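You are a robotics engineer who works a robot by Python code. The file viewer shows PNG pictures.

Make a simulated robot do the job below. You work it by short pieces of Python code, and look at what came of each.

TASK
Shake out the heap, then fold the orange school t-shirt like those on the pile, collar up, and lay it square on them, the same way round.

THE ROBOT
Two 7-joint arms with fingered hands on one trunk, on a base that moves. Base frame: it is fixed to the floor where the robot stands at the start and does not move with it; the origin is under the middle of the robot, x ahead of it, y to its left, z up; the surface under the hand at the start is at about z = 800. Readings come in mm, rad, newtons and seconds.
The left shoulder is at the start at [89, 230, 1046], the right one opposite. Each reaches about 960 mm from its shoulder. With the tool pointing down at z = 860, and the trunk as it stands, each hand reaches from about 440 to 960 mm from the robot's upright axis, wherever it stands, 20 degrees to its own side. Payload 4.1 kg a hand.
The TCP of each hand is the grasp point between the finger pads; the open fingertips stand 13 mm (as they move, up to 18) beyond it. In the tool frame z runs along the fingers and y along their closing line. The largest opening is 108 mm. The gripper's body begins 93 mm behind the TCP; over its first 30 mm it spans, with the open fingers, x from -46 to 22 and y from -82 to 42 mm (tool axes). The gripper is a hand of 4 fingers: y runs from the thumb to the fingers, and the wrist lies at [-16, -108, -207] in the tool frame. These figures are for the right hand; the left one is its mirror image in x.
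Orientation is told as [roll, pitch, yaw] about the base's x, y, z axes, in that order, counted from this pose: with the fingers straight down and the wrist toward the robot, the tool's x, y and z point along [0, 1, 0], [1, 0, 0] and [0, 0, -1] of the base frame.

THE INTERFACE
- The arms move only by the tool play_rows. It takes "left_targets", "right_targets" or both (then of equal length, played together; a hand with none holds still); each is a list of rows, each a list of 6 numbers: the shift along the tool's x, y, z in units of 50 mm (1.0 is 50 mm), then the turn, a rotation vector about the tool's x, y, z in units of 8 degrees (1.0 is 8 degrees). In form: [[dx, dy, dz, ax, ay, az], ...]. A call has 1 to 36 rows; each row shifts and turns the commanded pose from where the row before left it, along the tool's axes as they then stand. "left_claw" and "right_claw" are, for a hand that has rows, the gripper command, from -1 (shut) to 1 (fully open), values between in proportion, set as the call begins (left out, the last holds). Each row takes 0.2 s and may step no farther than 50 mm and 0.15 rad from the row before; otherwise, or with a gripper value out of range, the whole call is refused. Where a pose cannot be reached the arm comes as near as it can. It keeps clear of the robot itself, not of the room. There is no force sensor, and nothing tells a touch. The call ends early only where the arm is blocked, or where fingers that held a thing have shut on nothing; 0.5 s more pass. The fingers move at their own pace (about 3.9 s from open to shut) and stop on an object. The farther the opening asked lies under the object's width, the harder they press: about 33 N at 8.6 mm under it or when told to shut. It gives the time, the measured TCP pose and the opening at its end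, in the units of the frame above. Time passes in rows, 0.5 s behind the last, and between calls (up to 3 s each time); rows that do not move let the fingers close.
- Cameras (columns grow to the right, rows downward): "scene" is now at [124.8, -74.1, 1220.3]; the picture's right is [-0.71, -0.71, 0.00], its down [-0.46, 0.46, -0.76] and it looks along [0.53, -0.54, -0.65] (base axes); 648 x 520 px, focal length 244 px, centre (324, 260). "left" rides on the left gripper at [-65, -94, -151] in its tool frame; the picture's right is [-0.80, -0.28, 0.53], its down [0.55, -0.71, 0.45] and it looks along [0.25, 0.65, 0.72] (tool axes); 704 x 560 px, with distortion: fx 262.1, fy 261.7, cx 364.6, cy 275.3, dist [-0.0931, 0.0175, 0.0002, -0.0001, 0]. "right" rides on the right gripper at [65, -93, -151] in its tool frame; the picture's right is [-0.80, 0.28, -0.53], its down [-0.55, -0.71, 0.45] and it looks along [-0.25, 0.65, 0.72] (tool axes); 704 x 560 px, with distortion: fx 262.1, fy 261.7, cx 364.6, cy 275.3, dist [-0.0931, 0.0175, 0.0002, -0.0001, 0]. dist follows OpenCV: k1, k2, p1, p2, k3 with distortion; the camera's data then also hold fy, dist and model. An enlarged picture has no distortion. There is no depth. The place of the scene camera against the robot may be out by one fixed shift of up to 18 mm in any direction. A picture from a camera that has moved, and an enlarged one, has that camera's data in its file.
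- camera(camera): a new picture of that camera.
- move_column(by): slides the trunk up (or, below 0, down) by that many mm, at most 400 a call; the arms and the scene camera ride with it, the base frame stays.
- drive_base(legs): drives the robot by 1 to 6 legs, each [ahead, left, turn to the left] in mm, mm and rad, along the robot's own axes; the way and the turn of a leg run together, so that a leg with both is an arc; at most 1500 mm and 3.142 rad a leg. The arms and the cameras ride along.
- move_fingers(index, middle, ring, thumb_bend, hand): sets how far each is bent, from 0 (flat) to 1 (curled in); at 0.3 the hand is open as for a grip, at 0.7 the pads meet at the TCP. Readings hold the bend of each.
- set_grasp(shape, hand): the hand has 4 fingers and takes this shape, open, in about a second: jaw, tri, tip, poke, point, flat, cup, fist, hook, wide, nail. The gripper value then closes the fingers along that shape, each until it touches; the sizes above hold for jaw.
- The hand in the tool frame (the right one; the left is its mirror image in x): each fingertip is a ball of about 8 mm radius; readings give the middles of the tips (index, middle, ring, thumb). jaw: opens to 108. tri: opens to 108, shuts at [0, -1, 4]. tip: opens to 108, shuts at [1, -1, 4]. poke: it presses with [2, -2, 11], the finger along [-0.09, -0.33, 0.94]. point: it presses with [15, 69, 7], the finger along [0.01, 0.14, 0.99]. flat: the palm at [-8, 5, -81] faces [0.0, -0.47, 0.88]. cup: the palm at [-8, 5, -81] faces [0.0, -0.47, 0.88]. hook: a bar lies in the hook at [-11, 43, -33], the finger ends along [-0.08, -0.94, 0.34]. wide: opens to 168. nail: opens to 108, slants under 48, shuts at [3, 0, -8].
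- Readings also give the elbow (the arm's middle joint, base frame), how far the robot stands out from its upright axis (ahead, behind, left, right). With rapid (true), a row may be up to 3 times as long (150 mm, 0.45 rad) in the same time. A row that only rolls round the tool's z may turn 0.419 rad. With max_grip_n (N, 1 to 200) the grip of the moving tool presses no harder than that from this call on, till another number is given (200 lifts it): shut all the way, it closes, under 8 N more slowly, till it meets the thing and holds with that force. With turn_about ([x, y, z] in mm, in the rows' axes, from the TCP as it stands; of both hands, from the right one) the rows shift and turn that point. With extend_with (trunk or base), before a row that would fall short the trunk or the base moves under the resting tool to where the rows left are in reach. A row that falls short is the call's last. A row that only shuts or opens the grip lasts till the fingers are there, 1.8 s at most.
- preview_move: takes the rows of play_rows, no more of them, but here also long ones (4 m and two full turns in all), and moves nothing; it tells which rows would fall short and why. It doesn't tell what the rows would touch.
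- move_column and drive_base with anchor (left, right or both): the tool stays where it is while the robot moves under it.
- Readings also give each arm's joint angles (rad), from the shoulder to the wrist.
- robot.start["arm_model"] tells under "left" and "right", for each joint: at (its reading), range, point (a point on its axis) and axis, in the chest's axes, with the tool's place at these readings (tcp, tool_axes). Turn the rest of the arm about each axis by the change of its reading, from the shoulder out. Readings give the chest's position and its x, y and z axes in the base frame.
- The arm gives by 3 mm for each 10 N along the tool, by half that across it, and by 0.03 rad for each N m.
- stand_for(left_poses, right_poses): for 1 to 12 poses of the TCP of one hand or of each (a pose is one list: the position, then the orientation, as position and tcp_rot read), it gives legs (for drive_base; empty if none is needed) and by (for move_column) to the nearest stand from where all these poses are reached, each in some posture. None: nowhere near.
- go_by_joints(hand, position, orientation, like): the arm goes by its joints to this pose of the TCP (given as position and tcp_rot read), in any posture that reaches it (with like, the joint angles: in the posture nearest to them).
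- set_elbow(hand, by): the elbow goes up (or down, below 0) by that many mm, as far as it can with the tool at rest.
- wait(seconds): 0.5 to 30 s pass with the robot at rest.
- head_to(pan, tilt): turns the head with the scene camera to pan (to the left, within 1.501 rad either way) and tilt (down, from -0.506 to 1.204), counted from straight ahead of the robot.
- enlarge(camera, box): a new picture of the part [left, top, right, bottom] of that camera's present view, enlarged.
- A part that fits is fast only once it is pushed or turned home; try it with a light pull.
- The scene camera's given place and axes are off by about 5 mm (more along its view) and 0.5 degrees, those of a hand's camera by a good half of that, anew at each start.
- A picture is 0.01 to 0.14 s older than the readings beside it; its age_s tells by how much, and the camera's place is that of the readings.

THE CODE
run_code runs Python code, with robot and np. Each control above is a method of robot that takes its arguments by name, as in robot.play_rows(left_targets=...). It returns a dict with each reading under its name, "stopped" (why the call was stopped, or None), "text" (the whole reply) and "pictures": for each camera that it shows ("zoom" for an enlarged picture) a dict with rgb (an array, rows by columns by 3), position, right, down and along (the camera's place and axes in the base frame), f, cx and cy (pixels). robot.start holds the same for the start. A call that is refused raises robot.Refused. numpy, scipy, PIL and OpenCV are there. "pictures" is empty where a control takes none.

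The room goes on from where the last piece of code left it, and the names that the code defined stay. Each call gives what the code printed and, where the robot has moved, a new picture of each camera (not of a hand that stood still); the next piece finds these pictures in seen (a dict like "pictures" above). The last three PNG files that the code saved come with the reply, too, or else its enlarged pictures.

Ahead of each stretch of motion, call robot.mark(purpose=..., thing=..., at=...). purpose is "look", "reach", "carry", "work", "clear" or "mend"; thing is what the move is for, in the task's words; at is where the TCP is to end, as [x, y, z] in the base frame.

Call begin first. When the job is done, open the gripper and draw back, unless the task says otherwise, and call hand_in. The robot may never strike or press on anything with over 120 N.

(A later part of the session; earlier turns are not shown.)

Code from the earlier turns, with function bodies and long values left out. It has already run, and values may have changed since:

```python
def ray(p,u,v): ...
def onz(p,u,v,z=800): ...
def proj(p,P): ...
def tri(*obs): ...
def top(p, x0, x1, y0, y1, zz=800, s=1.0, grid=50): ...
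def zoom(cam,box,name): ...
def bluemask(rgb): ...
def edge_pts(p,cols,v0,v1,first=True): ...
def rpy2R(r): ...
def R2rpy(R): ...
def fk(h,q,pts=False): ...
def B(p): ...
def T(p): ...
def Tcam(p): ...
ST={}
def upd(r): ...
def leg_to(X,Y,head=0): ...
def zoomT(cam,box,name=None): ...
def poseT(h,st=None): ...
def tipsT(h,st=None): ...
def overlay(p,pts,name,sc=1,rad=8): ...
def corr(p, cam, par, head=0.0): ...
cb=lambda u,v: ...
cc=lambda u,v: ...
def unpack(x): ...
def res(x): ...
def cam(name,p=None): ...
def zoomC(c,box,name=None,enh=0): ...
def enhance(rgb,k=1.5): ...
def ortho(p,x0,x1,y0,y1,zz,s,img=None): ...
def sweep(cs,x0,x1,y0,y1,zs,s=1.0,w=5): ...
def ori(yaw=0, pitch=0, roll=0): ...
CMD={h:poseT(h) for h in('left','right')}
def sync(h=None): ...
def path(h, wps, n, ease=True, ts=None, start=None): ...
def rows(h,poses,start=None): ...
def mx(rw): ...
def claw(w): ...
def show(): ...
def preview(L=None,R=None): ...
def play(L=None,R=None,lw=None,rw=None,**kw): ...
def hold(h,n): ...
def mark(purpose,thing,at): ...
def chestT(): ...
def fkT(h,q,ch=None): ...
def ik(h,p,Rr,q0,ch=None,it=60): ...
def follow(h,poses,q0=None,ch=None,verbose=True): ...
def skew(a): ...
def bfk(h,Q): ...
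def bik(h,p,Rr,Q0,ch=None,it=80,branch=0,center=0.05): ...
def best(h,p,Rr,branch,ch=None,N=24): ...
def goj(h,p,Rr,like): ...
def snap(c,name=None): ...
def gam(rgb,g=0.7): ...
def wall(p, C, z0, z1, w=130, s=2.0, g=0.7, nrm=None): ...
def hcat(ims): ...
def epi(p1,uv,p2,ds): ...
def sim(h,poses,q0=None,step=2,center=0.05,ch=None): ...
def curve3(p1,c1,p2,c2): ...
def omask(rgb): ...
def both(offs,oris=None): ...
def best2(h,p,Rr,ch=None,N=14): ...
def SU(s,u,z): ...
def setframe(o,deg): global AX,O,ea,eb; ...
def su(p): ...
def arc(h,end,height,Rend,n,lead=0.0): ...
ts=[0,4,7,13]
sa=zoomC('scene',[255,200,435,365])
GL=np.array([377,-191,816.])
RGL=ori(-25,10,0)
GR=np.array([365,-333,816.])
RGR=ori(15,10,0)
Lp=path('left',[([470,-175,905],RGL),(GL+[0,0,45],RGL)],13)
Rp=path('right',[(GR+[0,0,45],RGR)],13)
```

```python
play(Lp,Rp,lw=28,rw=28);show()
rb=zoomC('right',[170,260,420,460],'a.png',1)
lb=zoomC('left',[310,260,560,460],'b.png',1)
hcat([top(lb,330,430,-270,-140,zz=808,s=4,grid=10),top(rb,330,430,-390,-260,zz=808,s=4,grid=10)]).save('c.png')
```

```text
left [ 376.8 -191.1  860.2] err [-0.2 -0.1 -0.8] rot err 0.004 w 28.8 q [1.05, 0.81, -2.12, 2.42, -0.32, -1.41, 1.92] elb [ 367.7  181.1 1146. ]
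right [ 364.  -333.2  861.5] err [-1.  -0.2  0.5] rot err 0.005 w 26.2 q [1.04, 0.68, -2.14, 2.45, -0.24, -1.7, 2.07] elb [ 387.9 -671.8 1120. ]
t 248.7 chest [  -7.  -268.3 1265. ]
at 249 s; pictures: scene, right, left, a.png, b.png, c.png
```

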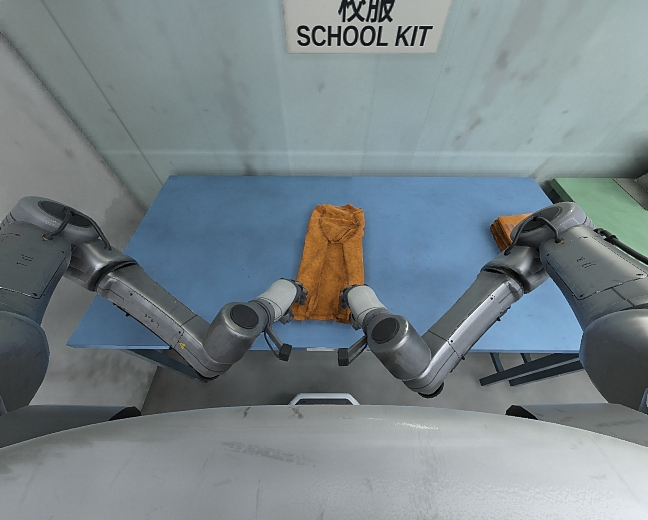

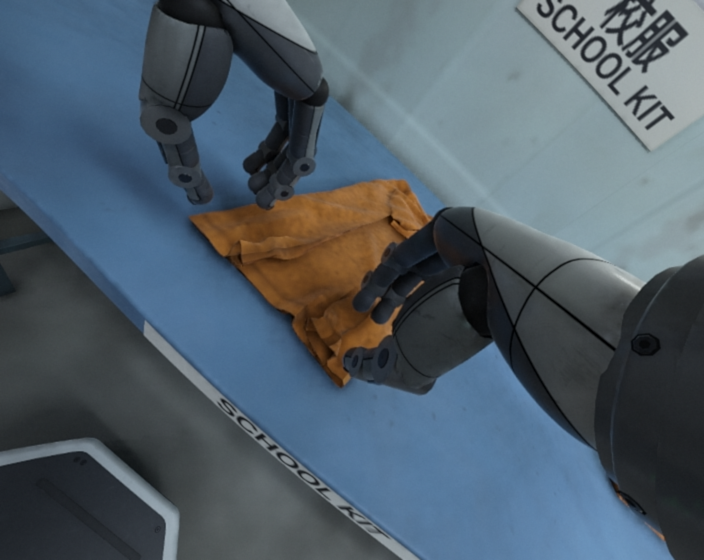

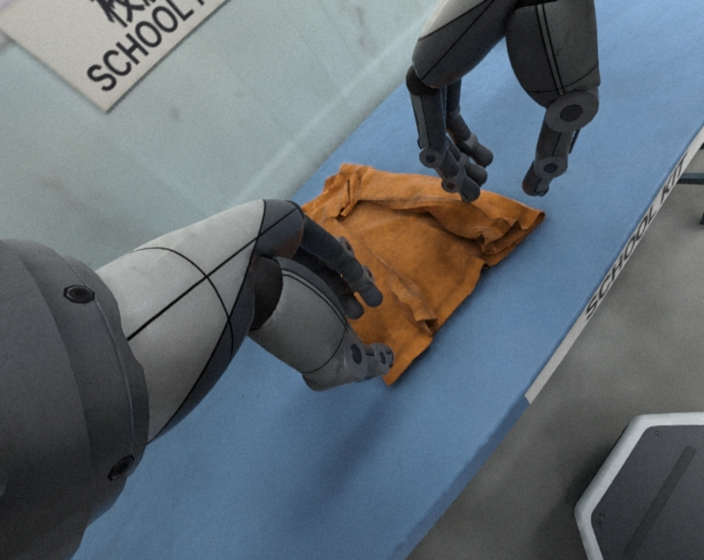

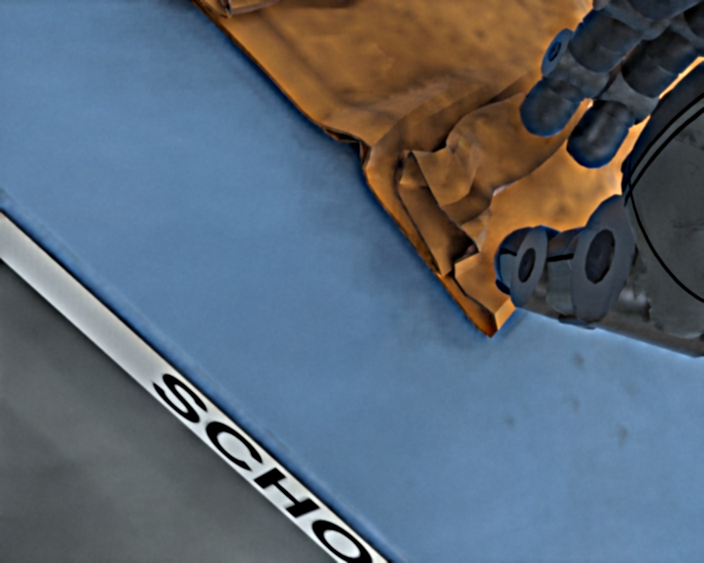

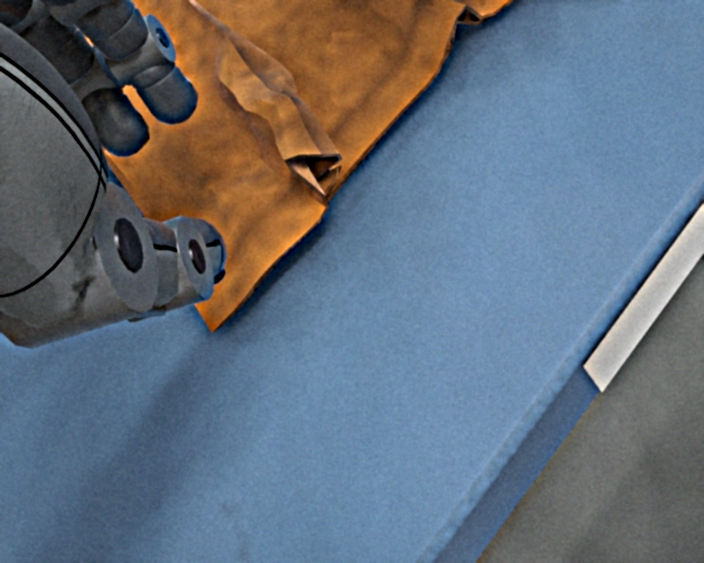

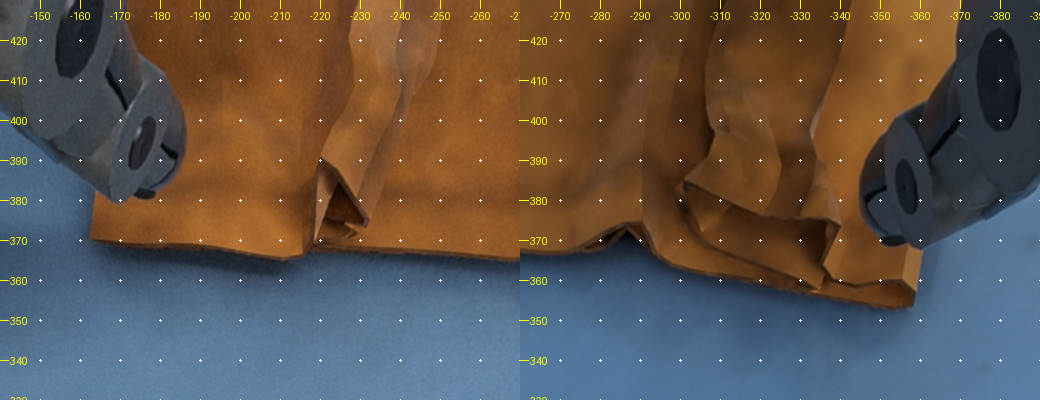

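```python
GL=np.array([375.5,-190,814.5]);GR=np.array([364.5,-336,814.5])
Lp=path('left',[(GL,RGL)],6);Rp=path('right',[(GR,RGR)],6)
play(Lp,Rp);show();print(tipsT('left'),tipsT('right'))
rb=zoomC('right',[280,260,420,400],'a.png',1)
lb=zoomC('left',[310,260,450,400],'b.png',1)
```

```text
left [ 374.3 -190.7  816.7] err [-1.2 -0.7  2.2] rot err 0.003 w 29.4 q [0.99, 0.78, -2.14, 2.3, -0.38, -1.36, 1.96] elb [ 358.1  178.2 1121. ]
right [ 363.  -336.3  816.6] err [-1.5 -0.3  2.1] rot err 0.006 w 27.5 q [1.0, 0.66, -2.18, 2.33, -0.29, -1.62, 2.11] elb [ 379.4 -672.1 1103. ]
t 250.4 chest [  -8.4 -268.2 1265.1]
[[ 390.9 -208.5  816.9]
 [ 398.7 -191.3  816.9]
 [ 405.5 -174.4  820.8]
 [ 355.7 -181.3  809.9]] [[ 381.2 -322.7  815.9]
 [ 387.4 -340.3  815.8]
 [ 391.3 -357.4  820.5]
 [ 344.  -342.1  810.3]]
at 250 s; pictures: scene, right, left, a.png, b.png
```

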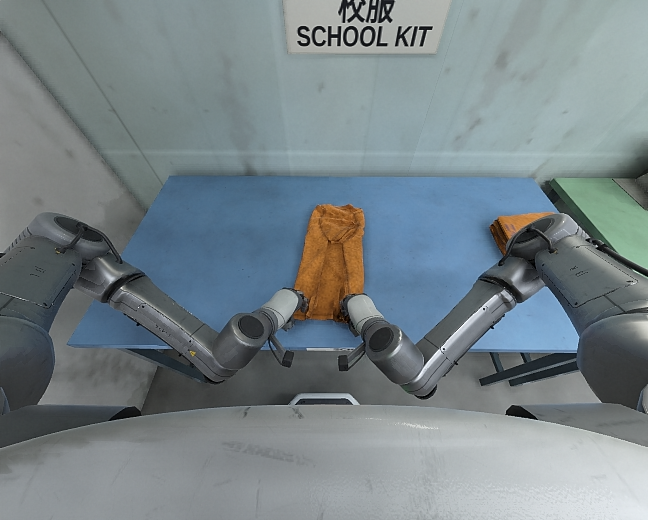

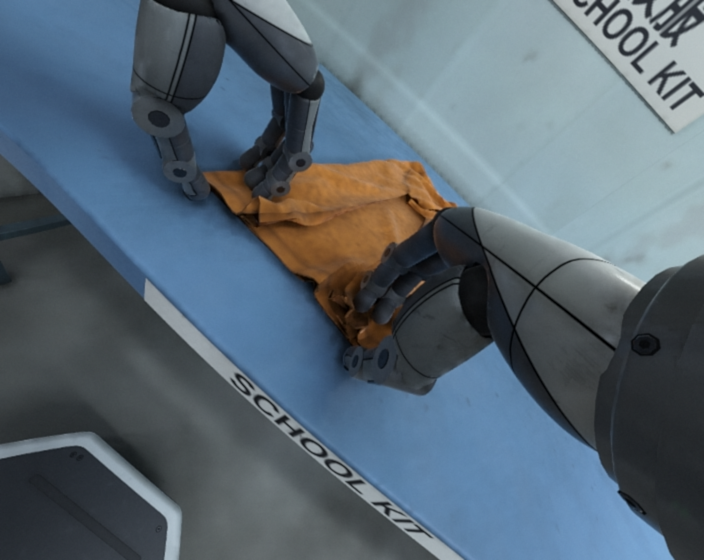

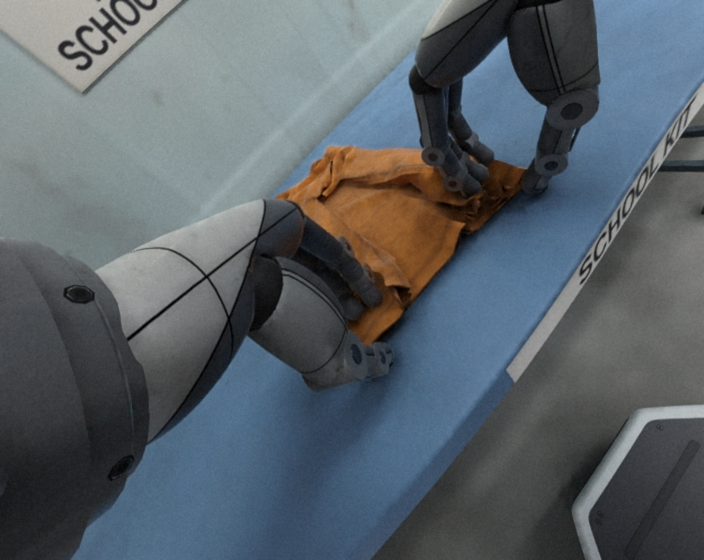

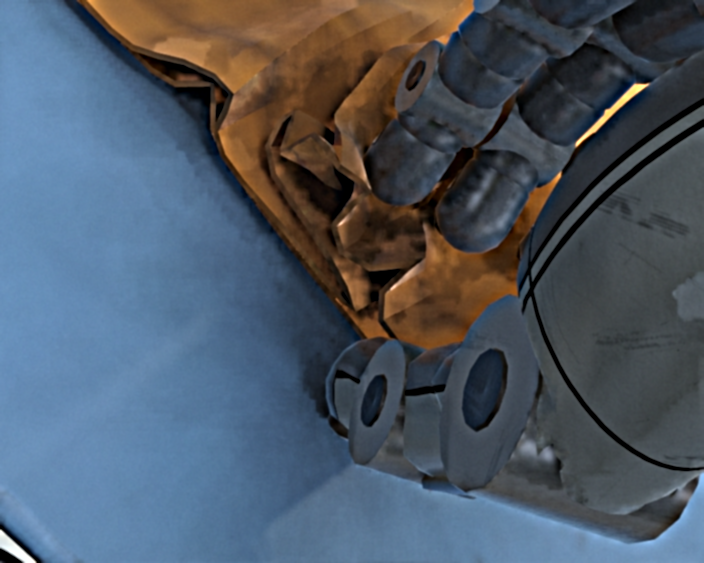

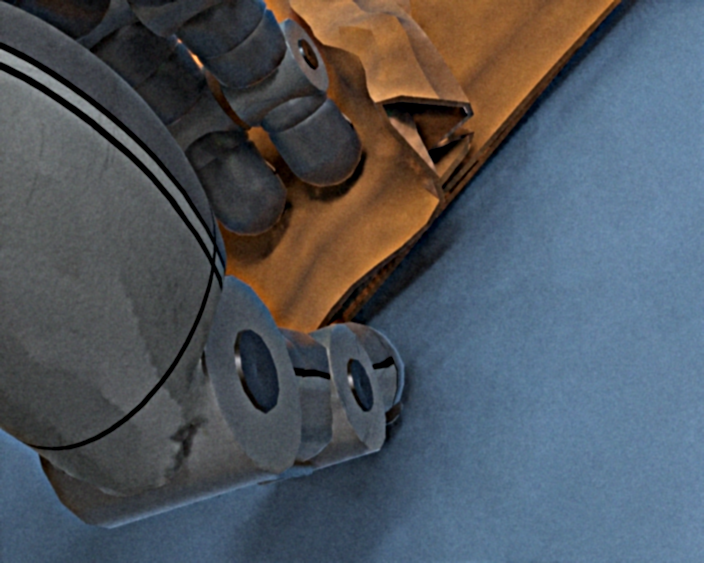

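```python
def hy(Rr):
    d=Rr[:,1].copy();d[2]=0;return d/np.linalg.norm(d)
Lp=path('left',[(GL+hy(RGL)*12+[0,0,-3],RGL)],3,ease=False);Lp+=[Lp[-1]]*4
Rp=path('right',[(GR+hy(RGR)*12+[0,0,-3],RGR)],3,ease=False);Rp+=[Rp[-1]]*4
play(Lp,Rp,lw=0,rw=0);show();print(ST['left_fingertips'],ST['right_fingertips'])
rb=zoomC('right',[280,260,420,400],'a.png',1)
lb=zoomC('left',[310,260,450,400],'b.png',1)
sa=zoomC('scene',[265,190,405,340]);top(sa,330,870,-500,-100,zz=810,s=1.7).save('c.png')
```

```text
left [ 385.1 -195.6  815.6] err [-1.3 -0.5  4.1] rot err 0.001 w 0.0 q [1.01, 0.77, -2.13, 2.28, -0.36, -1.33, 1.96] elb [ 364.4  173.3 1126. ]
right [ 375.3 -332.3  815.1] err [-0.8  0.6  3.6] rot err 0.004 w 0.0 q [1.0, 0.67, -2.16, 2.3, -0.28, -1.58, 2.11] elb [ 380.3 -671.7 1107. ]
t 252.4 chest [  -9.  -268.1 1265.1]
[[-9.2, 3.4, 5.0], [10.7, 2.8, 5.2], [28.1, -0.1, 0.0], [-1.1, -10.0, 3.3]] [[8.7, 4.3, 5.3], [-10.8, -5.5, 1.7], [-28.7, -0.1, -0.8], [1.8, -4.9, 3.2]]
at 253 s; pictures: scene, right, left, a.png, b.png, c.png
```

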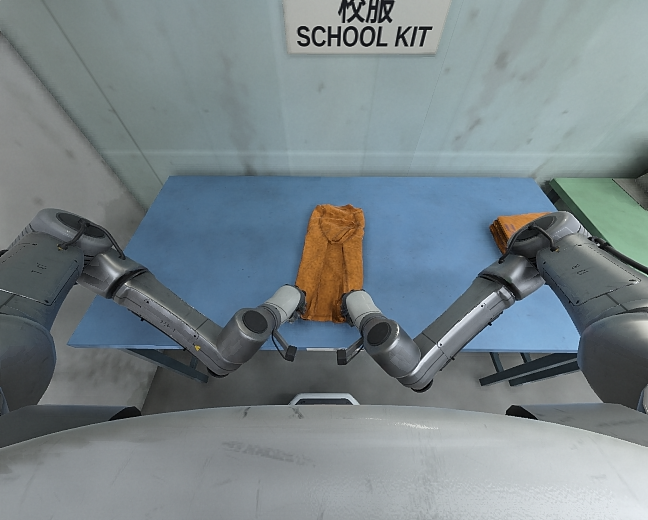

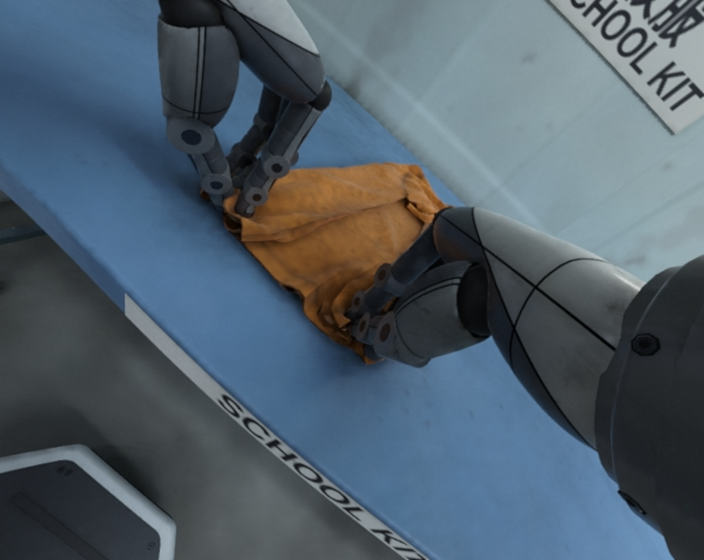

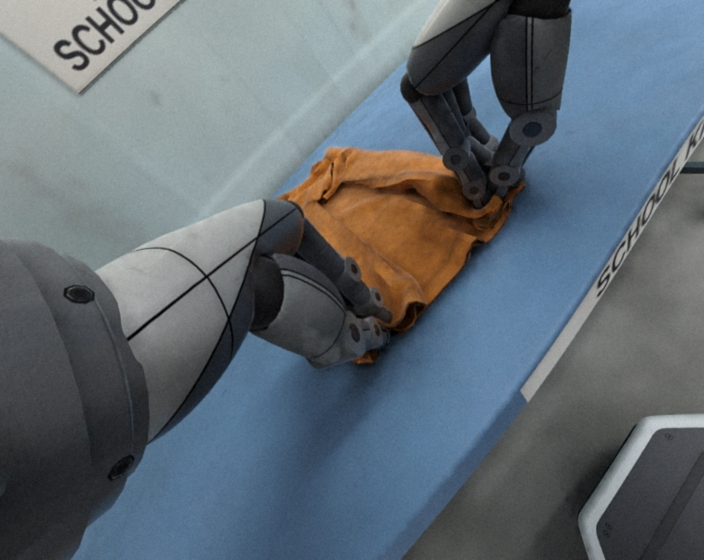

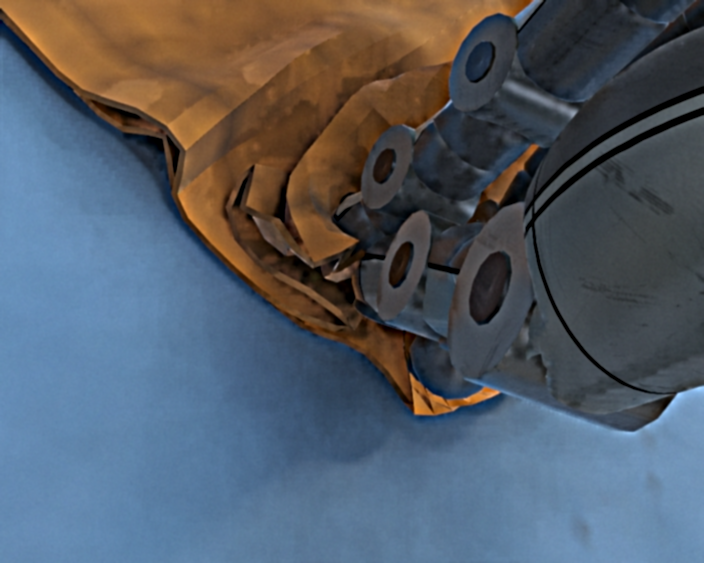

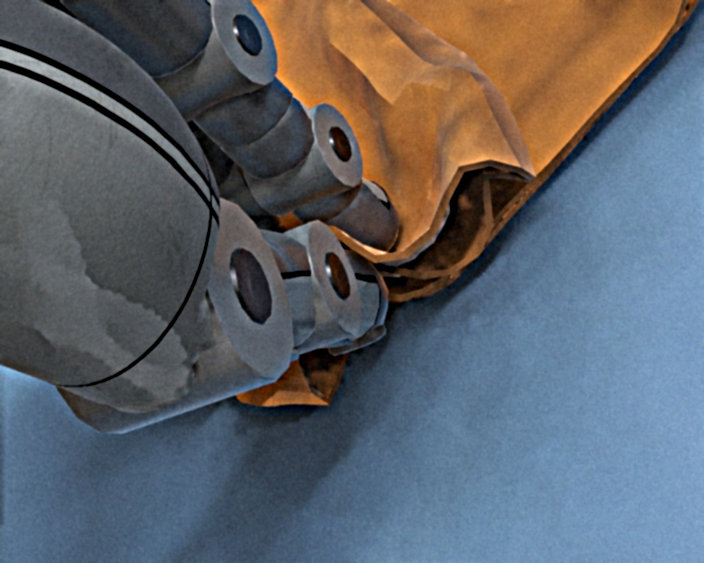

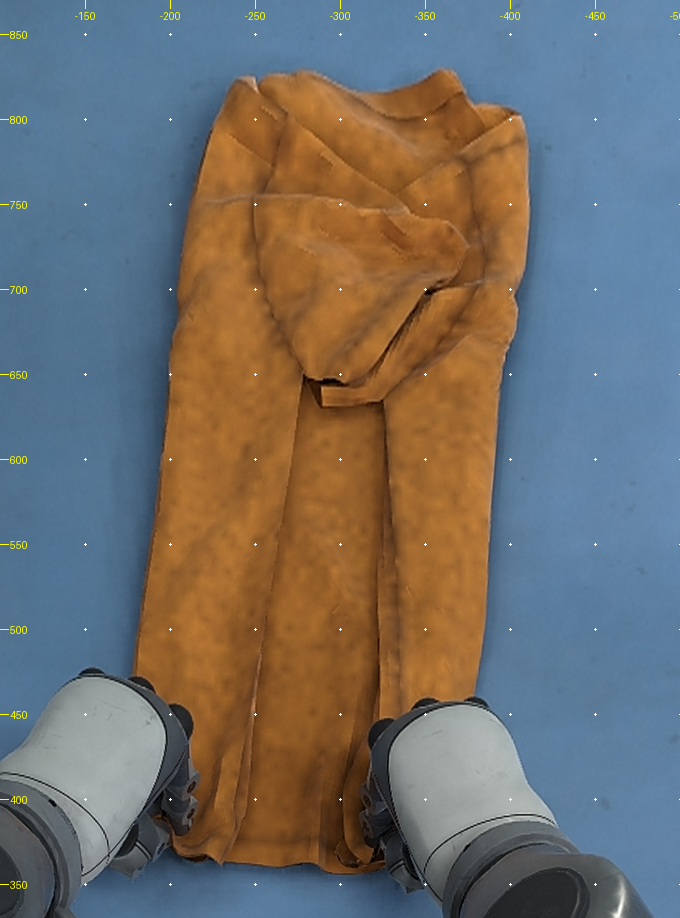

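```python
setframe((361,-261),-7.4)
a0=su(CMD['left'][0]);b0=su(CMD['right'][0]);print(a0,b0)
eL=SU(430,a0[1]+2,838);eR=SU(428,b0[1]-2,838)
mark('work','orange school t-shirt: fold the hem up to the shoulders',eR)
FL=arc('left',eL,150,ori(-25,-5,0),28);FR=arc('right',eR,150,ori(15,-5,0),28)
preview(FL,FR)
play(FL[:5],FR[:5]);show();print(ST['left_fingertips'],ST['right_fingertips'])
rb=zoomC('right',[200,180,450,430],'a.png',1)
lb=zoomC('left',[310,170,560,420],'b.png',1)
```

```text
[ 16.7  68.6 811.5] [ 24.2 -69.4 811.5]
L (30.2, 0.019) R (29.5, 0.019) every row is in reach
left fingertips at the last pose, as now bent (base frame): [[637.0, -541.0, 833.0], [649.0, -526.0, 834.0], [662.0, -513.0, 838.0], [635.0, -526.0, 836.0]]
right fingertips at the last pose, as now bent (base frame): [[575.0, -644.0, 834.0], [557.0, -663.0, 842.0], [566.0, -682.0, 839.0], [570.0, -651.0, 838.0]]
left [ 401. -197.  868.] err [-0.2 -0.1 -0.6] rot err 0.005 w 0.0 q [1.11, 0.82, -2.09, 2.4, -0.25, -1.35, 1.93] elb [ 377.4  178.7 1166. ]
right [ 390.1 -335.1  869.1] err [-0.5 -0.3  0.5] rot err 0.002 w 0.0 q [1.1, 0.72, -2.11, 2.44, -0.18, -1.61, 2.07] elb [ 396.8 -680.  1147. ]
t 254.4 chest [  -6.7 -268.3 1264.5]
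[[-9.2, 3.4, 5.0], [9.3, 1.7, 4.6], [28.1, -0.1, 0.0], [-1.2, -7.5, 3.1]] [[11.4, 5.9, 5.8], [-11.2, -11.3, -1.8], [-28.7, -0.1, -0.8], [2.8, 2.3, 1.3]]
at 255 s; pictures: scene, right, left, a.png, b.png
```

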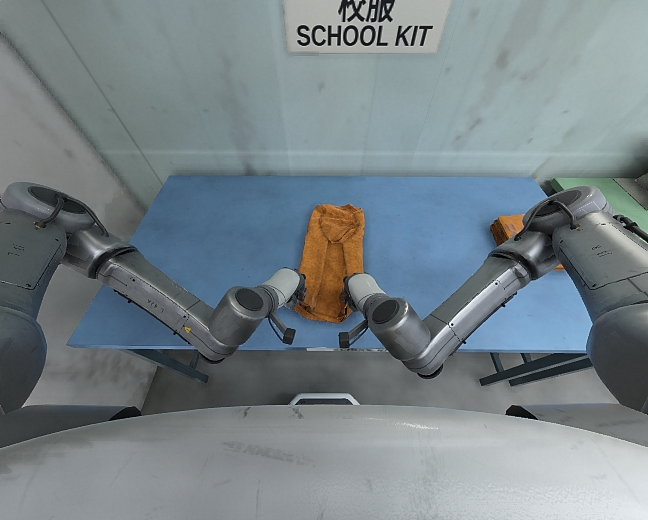

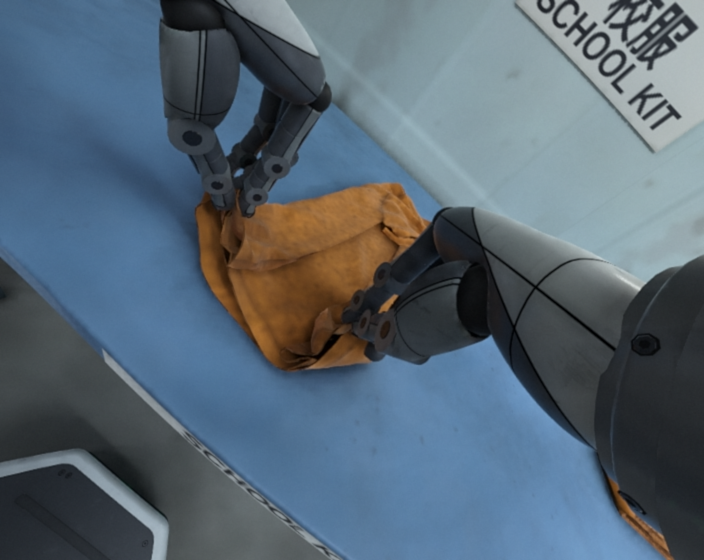

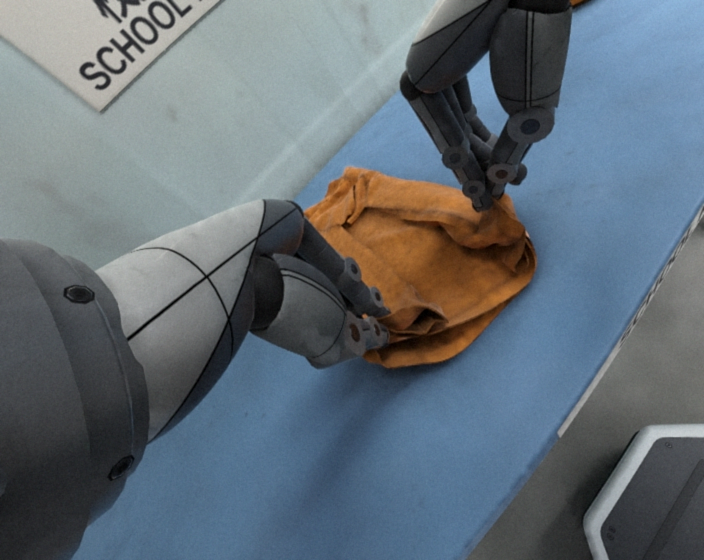

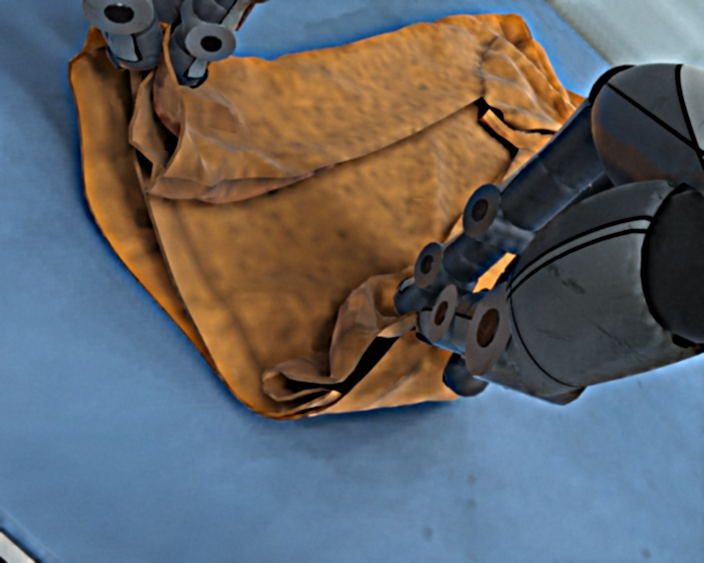

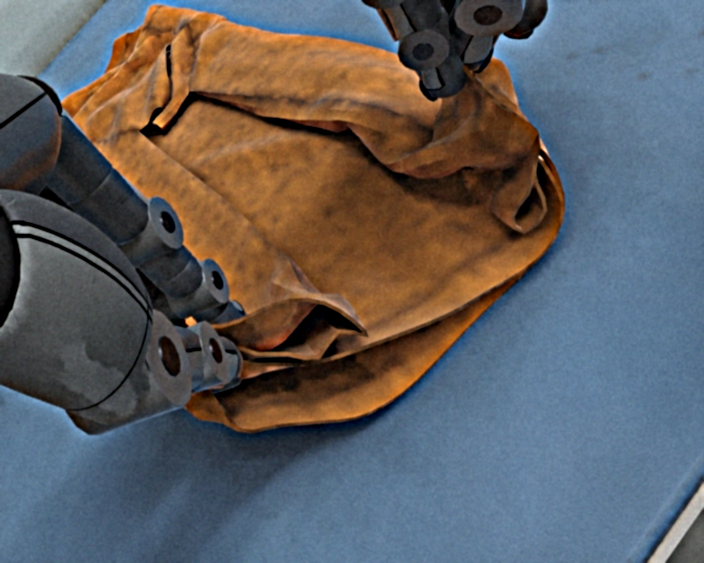

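```python
for h in ('left','right'):
    print(h, poseT(h), tipsT(h))
print(ST.keys())
snap('scene','a.png'); snap('left','b.png'); snap('right','c.png')
import inspect
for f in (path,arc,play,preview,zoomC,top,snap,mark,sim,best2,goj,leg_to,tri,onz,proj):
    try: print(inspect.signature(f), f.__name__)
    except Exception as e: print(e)
```

```text
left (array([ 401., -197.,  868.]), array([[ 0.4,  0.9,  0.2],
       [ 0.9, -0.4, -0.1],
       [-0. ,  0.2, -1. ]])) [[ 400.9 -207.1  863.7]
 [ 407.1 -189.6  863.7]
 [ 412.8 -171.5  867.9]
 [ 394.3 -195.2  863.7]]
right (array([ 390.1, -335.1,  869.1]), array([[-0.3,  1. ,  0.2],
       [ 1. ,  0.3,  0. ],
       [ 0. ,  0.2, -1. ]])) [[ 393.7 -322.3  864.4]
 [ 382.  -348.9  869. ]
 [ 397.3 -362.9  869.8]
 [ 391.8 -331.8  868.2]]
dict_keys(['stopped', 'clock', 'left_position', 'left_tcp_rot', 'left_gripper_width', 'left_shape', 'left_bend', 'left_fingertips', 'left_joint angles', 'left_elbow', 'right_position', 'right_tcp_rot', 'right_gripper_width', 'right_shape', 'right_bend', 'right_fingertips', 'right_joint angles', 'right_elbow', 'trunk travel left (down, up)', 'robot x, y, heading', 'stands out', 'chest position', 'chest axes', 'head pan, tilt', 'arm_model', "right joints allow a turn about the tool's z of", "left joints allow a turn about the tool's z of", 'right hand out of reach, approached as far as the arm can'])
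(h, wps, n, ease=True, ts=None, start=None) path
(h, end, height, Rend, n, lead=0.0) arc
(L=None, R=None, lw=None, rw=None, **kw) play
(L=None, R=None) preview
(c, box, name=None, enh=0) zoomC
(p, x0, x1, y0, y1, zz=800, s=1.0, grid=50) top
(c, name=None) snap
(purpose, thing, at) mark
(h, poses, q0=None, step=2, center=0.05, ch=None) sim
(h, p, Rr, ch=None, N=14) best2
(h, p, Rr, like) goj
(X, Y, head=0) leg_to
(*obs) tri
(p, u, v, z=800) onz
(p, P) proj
at 255 s; pictures: a.png, b.png, c.png
```

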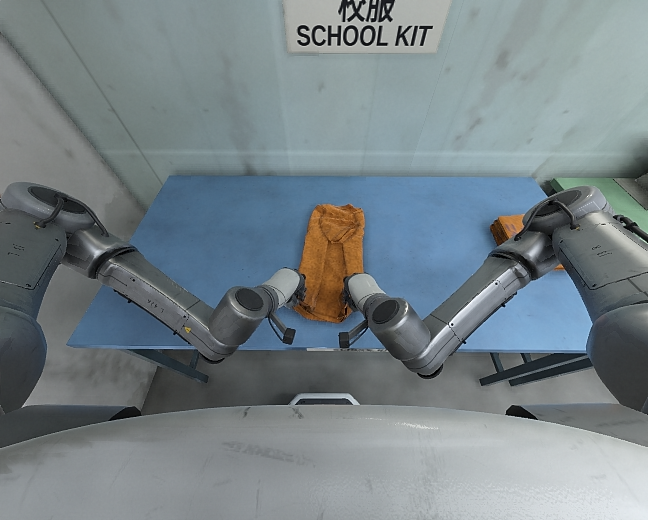

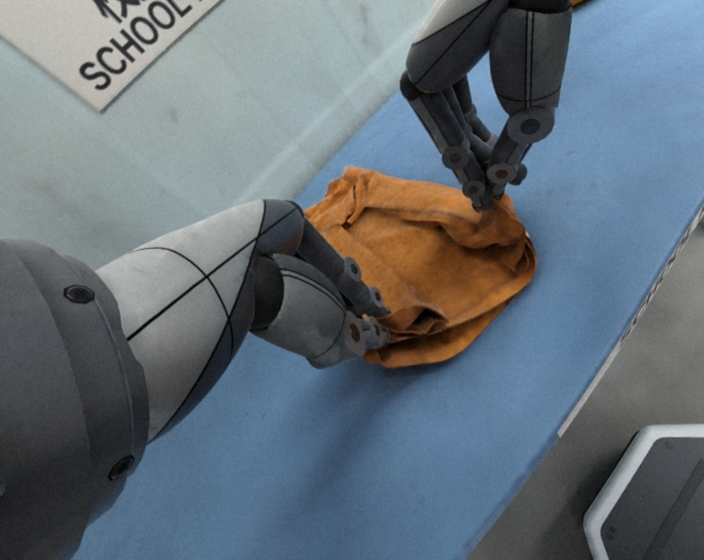

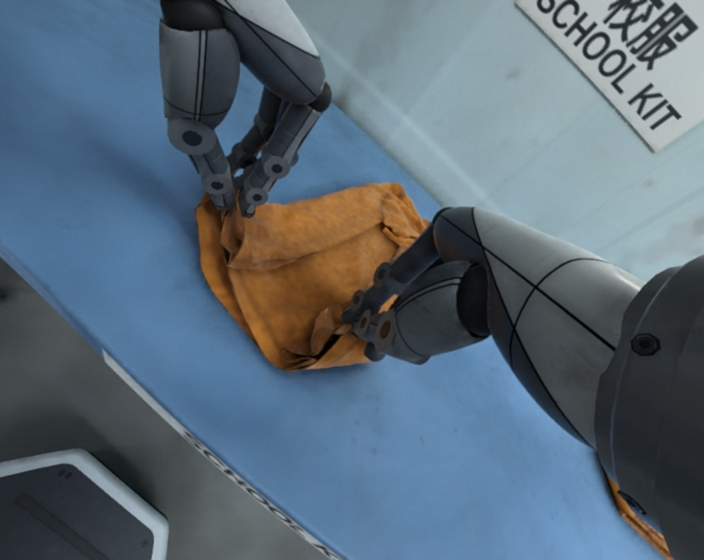

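```python
zoomC('scene',(270,190,400,340),'a.png')
zoomC('left',(330,150,560,390),'b.png')
zoomC('right',(180,160,420,390),'c.png')
```

```text
at 255 s; pictures: a.png, b.png, c.png
```

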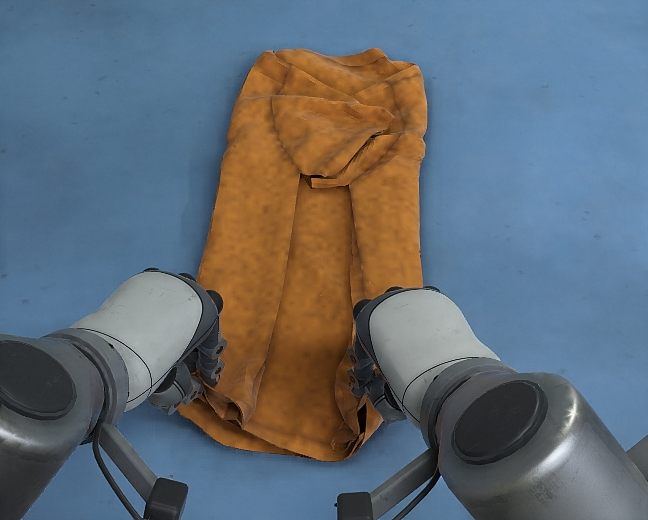

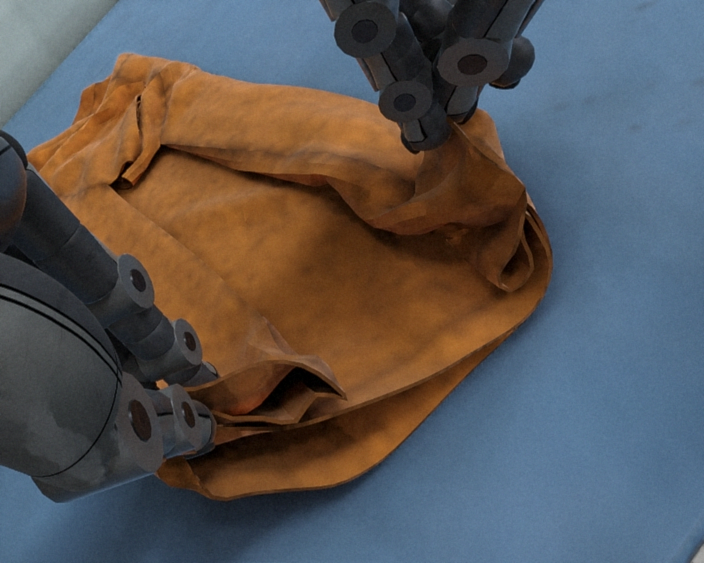

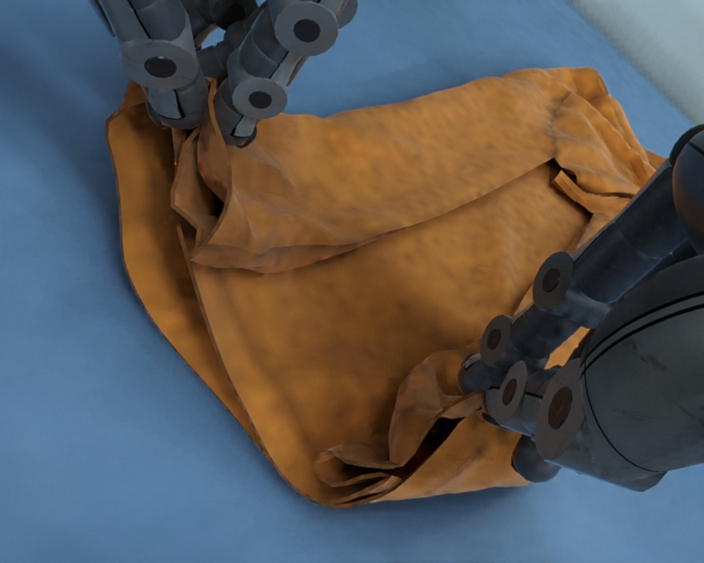

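```python
mark('work','orange t-shirt: fold hem up to the shoulders',FR[-1][0])
r=play(FL[5:15],FR[5:15])
show()
zoomC('scene',(270,150,400,320),'a.png')
snap('left','b.png');snap('right','c.png')
```

```text
left [ 620.6 -224.8  974.1] err [-0.6 -0.4 -1. ] rot err 0.005 w 0.0 q [1.58, 0.83, -1.9, 2.02, 0.6, -0.81, 1.62] elb [ 422.3  130.1 1328. ]
right [ 605.4 -364.2  974.7] err [ 0.2 -0.4 -0.4] rot err 0.005 w 0.0 q [1.52, 0.96, -1.87, 2.14, 0.55, -0.96, 1.72] elb [ 403.7 -707.3 1321. ]
t 257.9 chest [  -5.3 -268.7 1263.5]
at 258 s; pictures: scene, right, left, a.png, b.png, c.png
```

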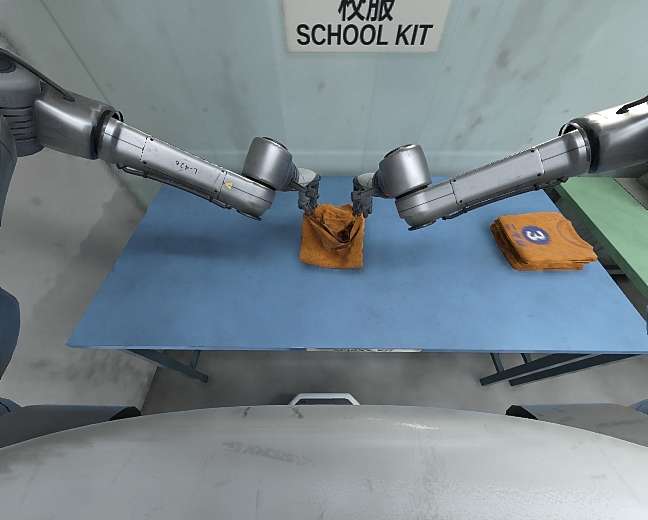

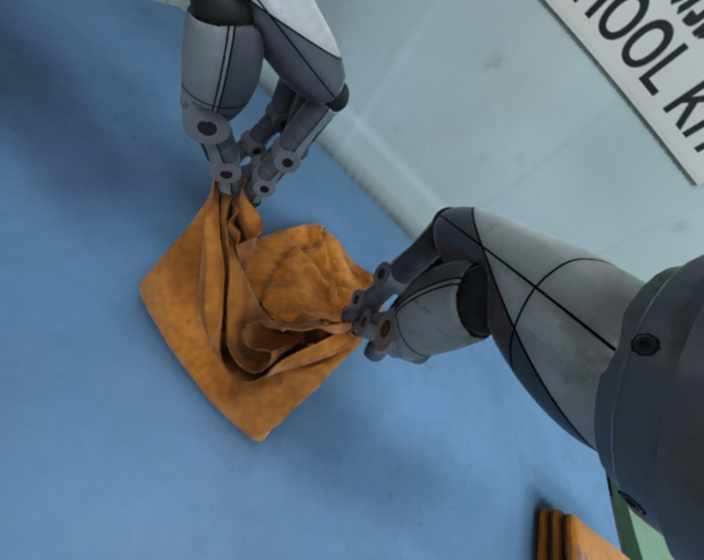

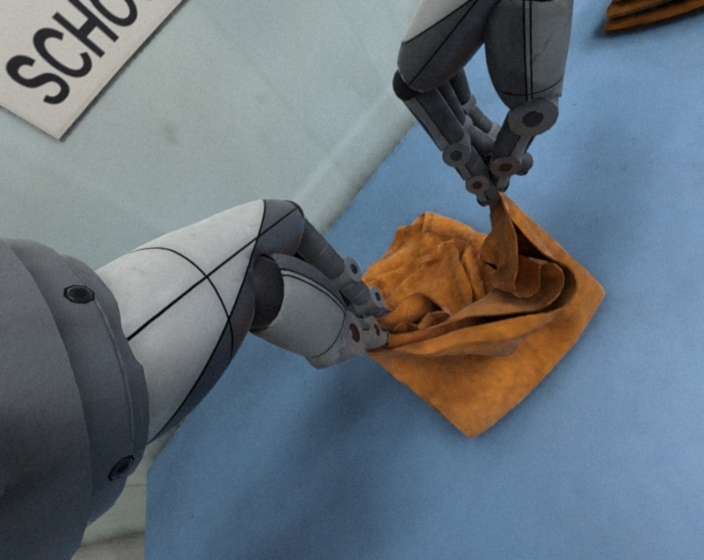

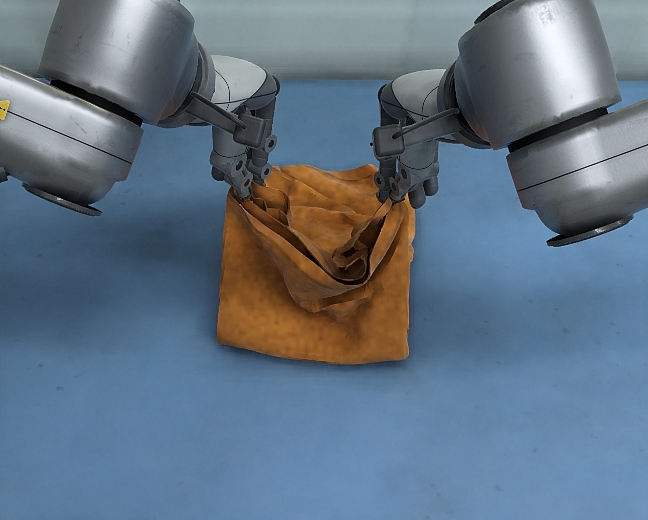

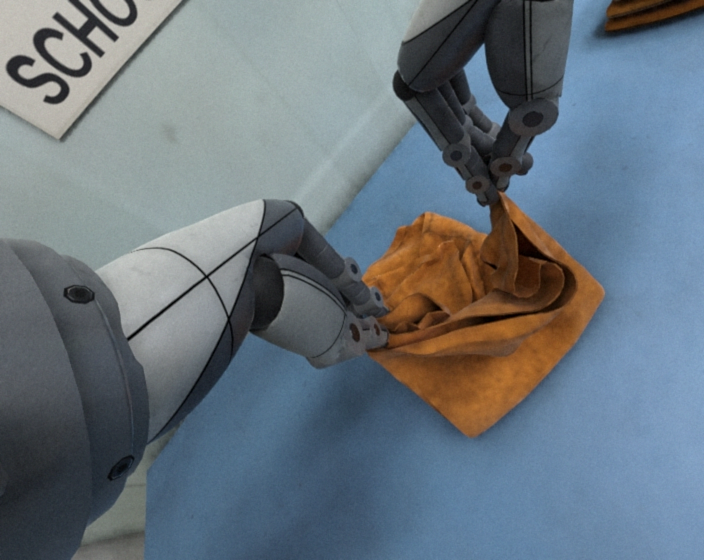

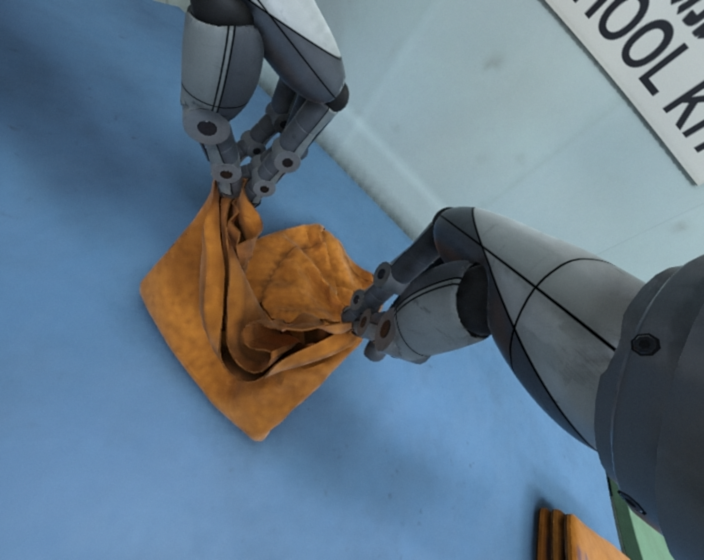

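```python
ZS=zoomC('scene',(290,190,380,280),'a.png')
ZL=zoomC('left',(350,180,620,450),'b.png')
ZR=zoomC('right',(120,170,400,450),'c.png')
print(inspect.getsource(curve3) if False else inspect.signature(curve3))
```

```text
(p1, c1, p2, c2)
at 258 s; pictures: a.png, b.png, c.png
```

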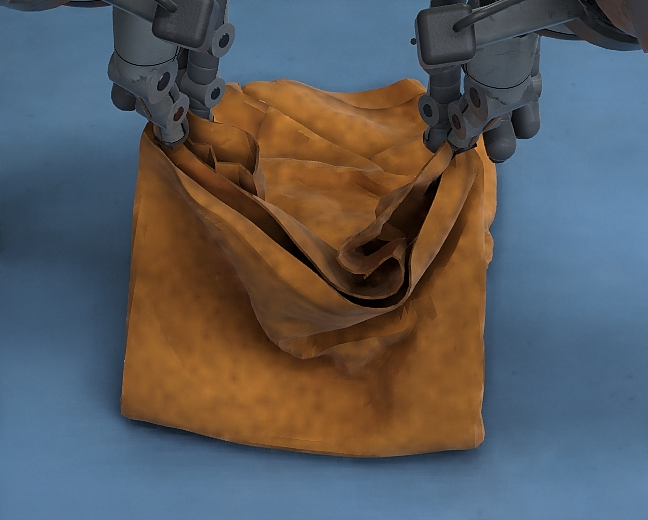

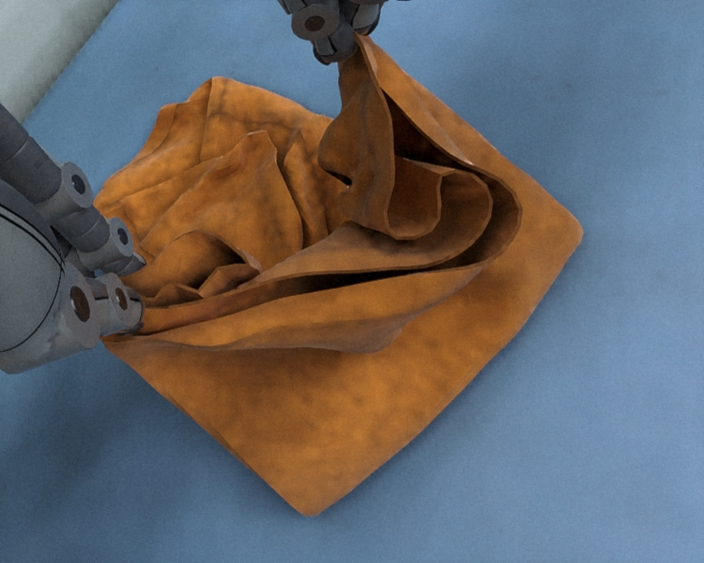

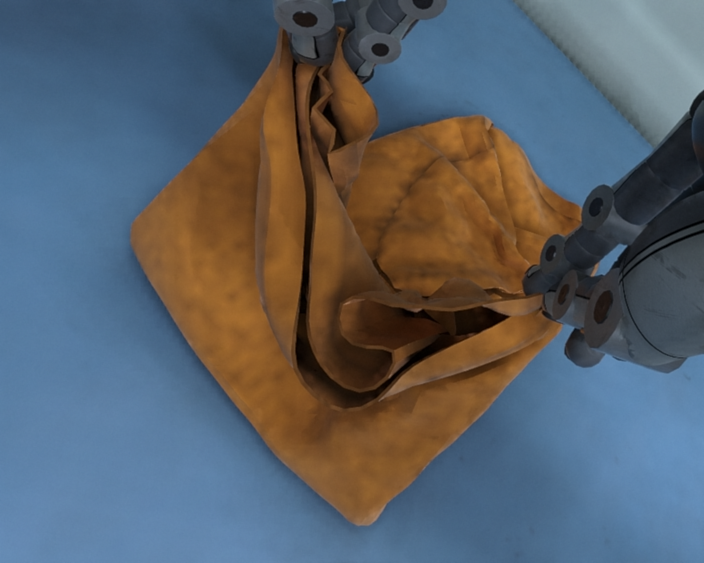

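```python
cS=[(152,135),(185,175),(250,222),(300,258),(335,295),(375,310),(405,303),(412,260),(435,205),(455,155)]
cL=[(110,338),(170,332),(260,305),(350,285),(430,272),(490,262),(518,235),(520,200),(490,175),(440,150),(390,95),(360,38)]
cR=[(282,30),(292,70),(297,150),(304,220),(300,300),(297,360),(315,398),(350,408),(385,398),(420,360),(480,330),(540,308)]
try:
    out=curve3(ZS,cS,ZL,cL); print(np.round(np.array(out),0))
    out=curve3(ZS,cS,ZR,cR); print(np.round(np.array(out),0))
except Exception as e: print(e)
print('fold L',tri((ZS,123,412),(ZL,310,515),(ZR,132,235)))
print('fold R',tri((ZS,482,443),(ZL,582,232),(ZR,366,523)))
print('hem L',tri((ZS,150,125),(ZR,282,30)))
print('hem R',tri((ZS,455,152),(ZL,360,38)))
print('seam R',tri((ZS,340,262),(ZL,400,238),(ZR,342,325)))
```

```text
setting an array element with a sequence. The requested array has an inhomogeneous shape after 2 dimensions. The detected shape was (10, 2) + inhomogeneous part.
fold L (array([ 559.2, -189.8,  811.8]), [0.7, 2.3, 2.7])
fold R (array([ 534.7, -384.5,  819.7]), [0.9, 2.6, 3.0])
hem L (array([ 612.1, -212.7,  971.7]), [2.6, 2.6])
hem R (array([ 601.4, -357.8,  970.4]), [1.3, 1.3])
seam R (array([ 562.5, -306.5,  932.1]), [3.2, 0.2, 3.2])
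at 258 s; pictures: none, as the robot has not moved
```

```python
for Z,c in ((ZL,cL),(ZR,cR)):
    out=curve3(ZS,cS,Z,c)
    P=np.array([o[0] for o in out]); print(np.round(P)); print([o[1] for o in out])
    print('len',np.linalg.norm(np.diff(P,axis=0),axis=1).sum())
print(su(np.array([559.2,-189.8,811])),su(np.array([534.7,-384.5,819])))
```

```text
[[ 610. -213.  971.]
 [ 604. -228.  950.]
 [ 586. -260.  936.]
 [ 564. -284.  935.]
 [ 554. -301.  918.]
 [ 536. -319.  930.]
 [ 538. -334.  932.]
 [ 556. -337.  944.]
 [ 585. -349.  949.]
 [ 600. -357.  968.]]
[np.float64(0.4), np.float64(0.0), np.float64(0.2), np.float64(0.1), np.float64(0.0), np.float64(0.1), np.float64(0.2), np.float64(0.2), np.float64(0.2), np.float64(0.2)]
len 245.89174332001033
[[ 611. -213.  969.]
 [ 607. -228.  947.]
 [ 585. -260.  937.]
 [ 565. -284.  933.]
 [ 552. -301.  922.]
 [ 541. -320.  924.]
 [ 548. -335.  920.]
 [ 539. -334.  963.]
 [ 602. -352.  931.]
 [ 607. -359.  961.]]
[np.float64(0.2), np.float64(0.3), np.float64(0.1), np.float64(0.3), np.float64(0.2), np.float64(0.4), np.float64(0.1), np.float64(0.0), np.float64(0.1), np.float64(0.0)]
len 310.69120017166085
[187.4  96.1 811. ] [ 188.2 -100.1  819. ]
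at 258 s; pictures: none, as the robot has not moved
```

```python
from scipy.spatial.transform import Rotation as Rot, Slerp
def mk(F,h,sgn,uend,Rend):
    out=[]
    R0=CMD[h][1] if isinstance(CMD[h],(tuple,list)) else None
    sl=Slerp([0,1],Rot.from_matrix([R0,Rend]))
    n=len(F[15:26])
    for i,(p,_) in enumerate(F[15:26]):
        s,u,z=su(p)
        t=min(1,(i+1)/6); t=t*t*(3-2*t)
        out.append((SU(s+5*(i+1)/n,u+(sgn*uend-u)*t,z),sl(min(1,(i+1)/7)).as_matrix()))
    return out
print(CMD['left'])
GL=mk(FL,'left',1,106,ori(-12,-5,0)); GR=mk(FR,'right',-1,110,ori(-2,-5,0))
for a,b in zip(GL,GR): print(np.round(su(a[0])),np.round(su(b[0])))
print(preview(GL,GR))
```

```text
(array([ 621.2, -224.4,  975.1]), array([[ 0.4,  0.9,  0. ],
       [ 0.9, -0.4, -0. ],
       [-0. ,  0. , -1. ]]))
[283.  73. 972.] [284. -74. 972.]
[311.  79. 966.] [312. -81. 966.]
[337.  88. 958.] [337. -90. 958.]
[360.  97. 947.] [ 359. -100.  947.]
[379. 103. 935.] [ 378. -107.  935.]
[396. 106. 921.] [ 394. -110.  921.]
[409. 106. 907.] [ 407. -110.  907.]
[419. 106. 893.] [ 417. -110.  893.]
[426. 106. 879.] [ 424. -110.  879.]
[431. 106. 867.] [ 429. -110.  867.]
[434. 106. 855.] [ 432. -110.  855.]
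L (29.9, 0.036) R (29.2, 0.045) every row is in reach
left fingertips at the last pose, as now bent (base frame): [[660.0, -513.0, 851.0], [668.0, -496.0, 851.0], [678.0, -480.0, 856.0], [655.0, -499.0, 854.0]]
right fingertips at the last pose, as now bent (base frame): [[564.0, -681.0, 850.0], [539.0, -695.0, 859.0], [541.0, -715.0, 856.0], [557.0, -688.0, 856.0]]
None
at 258 s; pictures: scene
```

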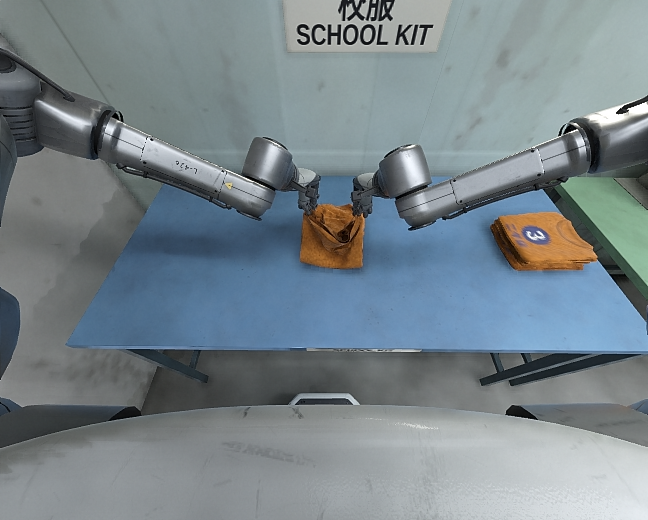

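```python
mark('work','orange t-shirt: fold hem up to the shoulders',GR[-1][0])
r=play(GL[:7],GR[:7])
show()
ZS=zoomC('scene',(285,185,385,285),'a.png')
ZL=zoomC('left',(330,150,660,430),'b.png')
ZR=zoomC('right',(60,150,390,430),'c.png')
```

```text
left [ 779.5 -209.1  907.6] err [-0.4 -0.5  0.3] rot err 0.009 w 0.0 q [1.57, 0.52, -2.0, 1.31, 1.14, -0.59, 1.31] elb [ 458.6   23.9 1290. ]
right [ 750.8 -422.5  907.8] err [0.1 0.  0.5] rot err 0.006 w 0.0 q [1.48, 0.76, -1.91, 1.55, 0.93, -0.78, 1.57] elb [ 437.6 -648.  1288. ]
t 261.1 chest [  -4.4 -268.8 1264.9]
at 261 s; pictures: scene, right, left, a.png, b.png, c.png
```

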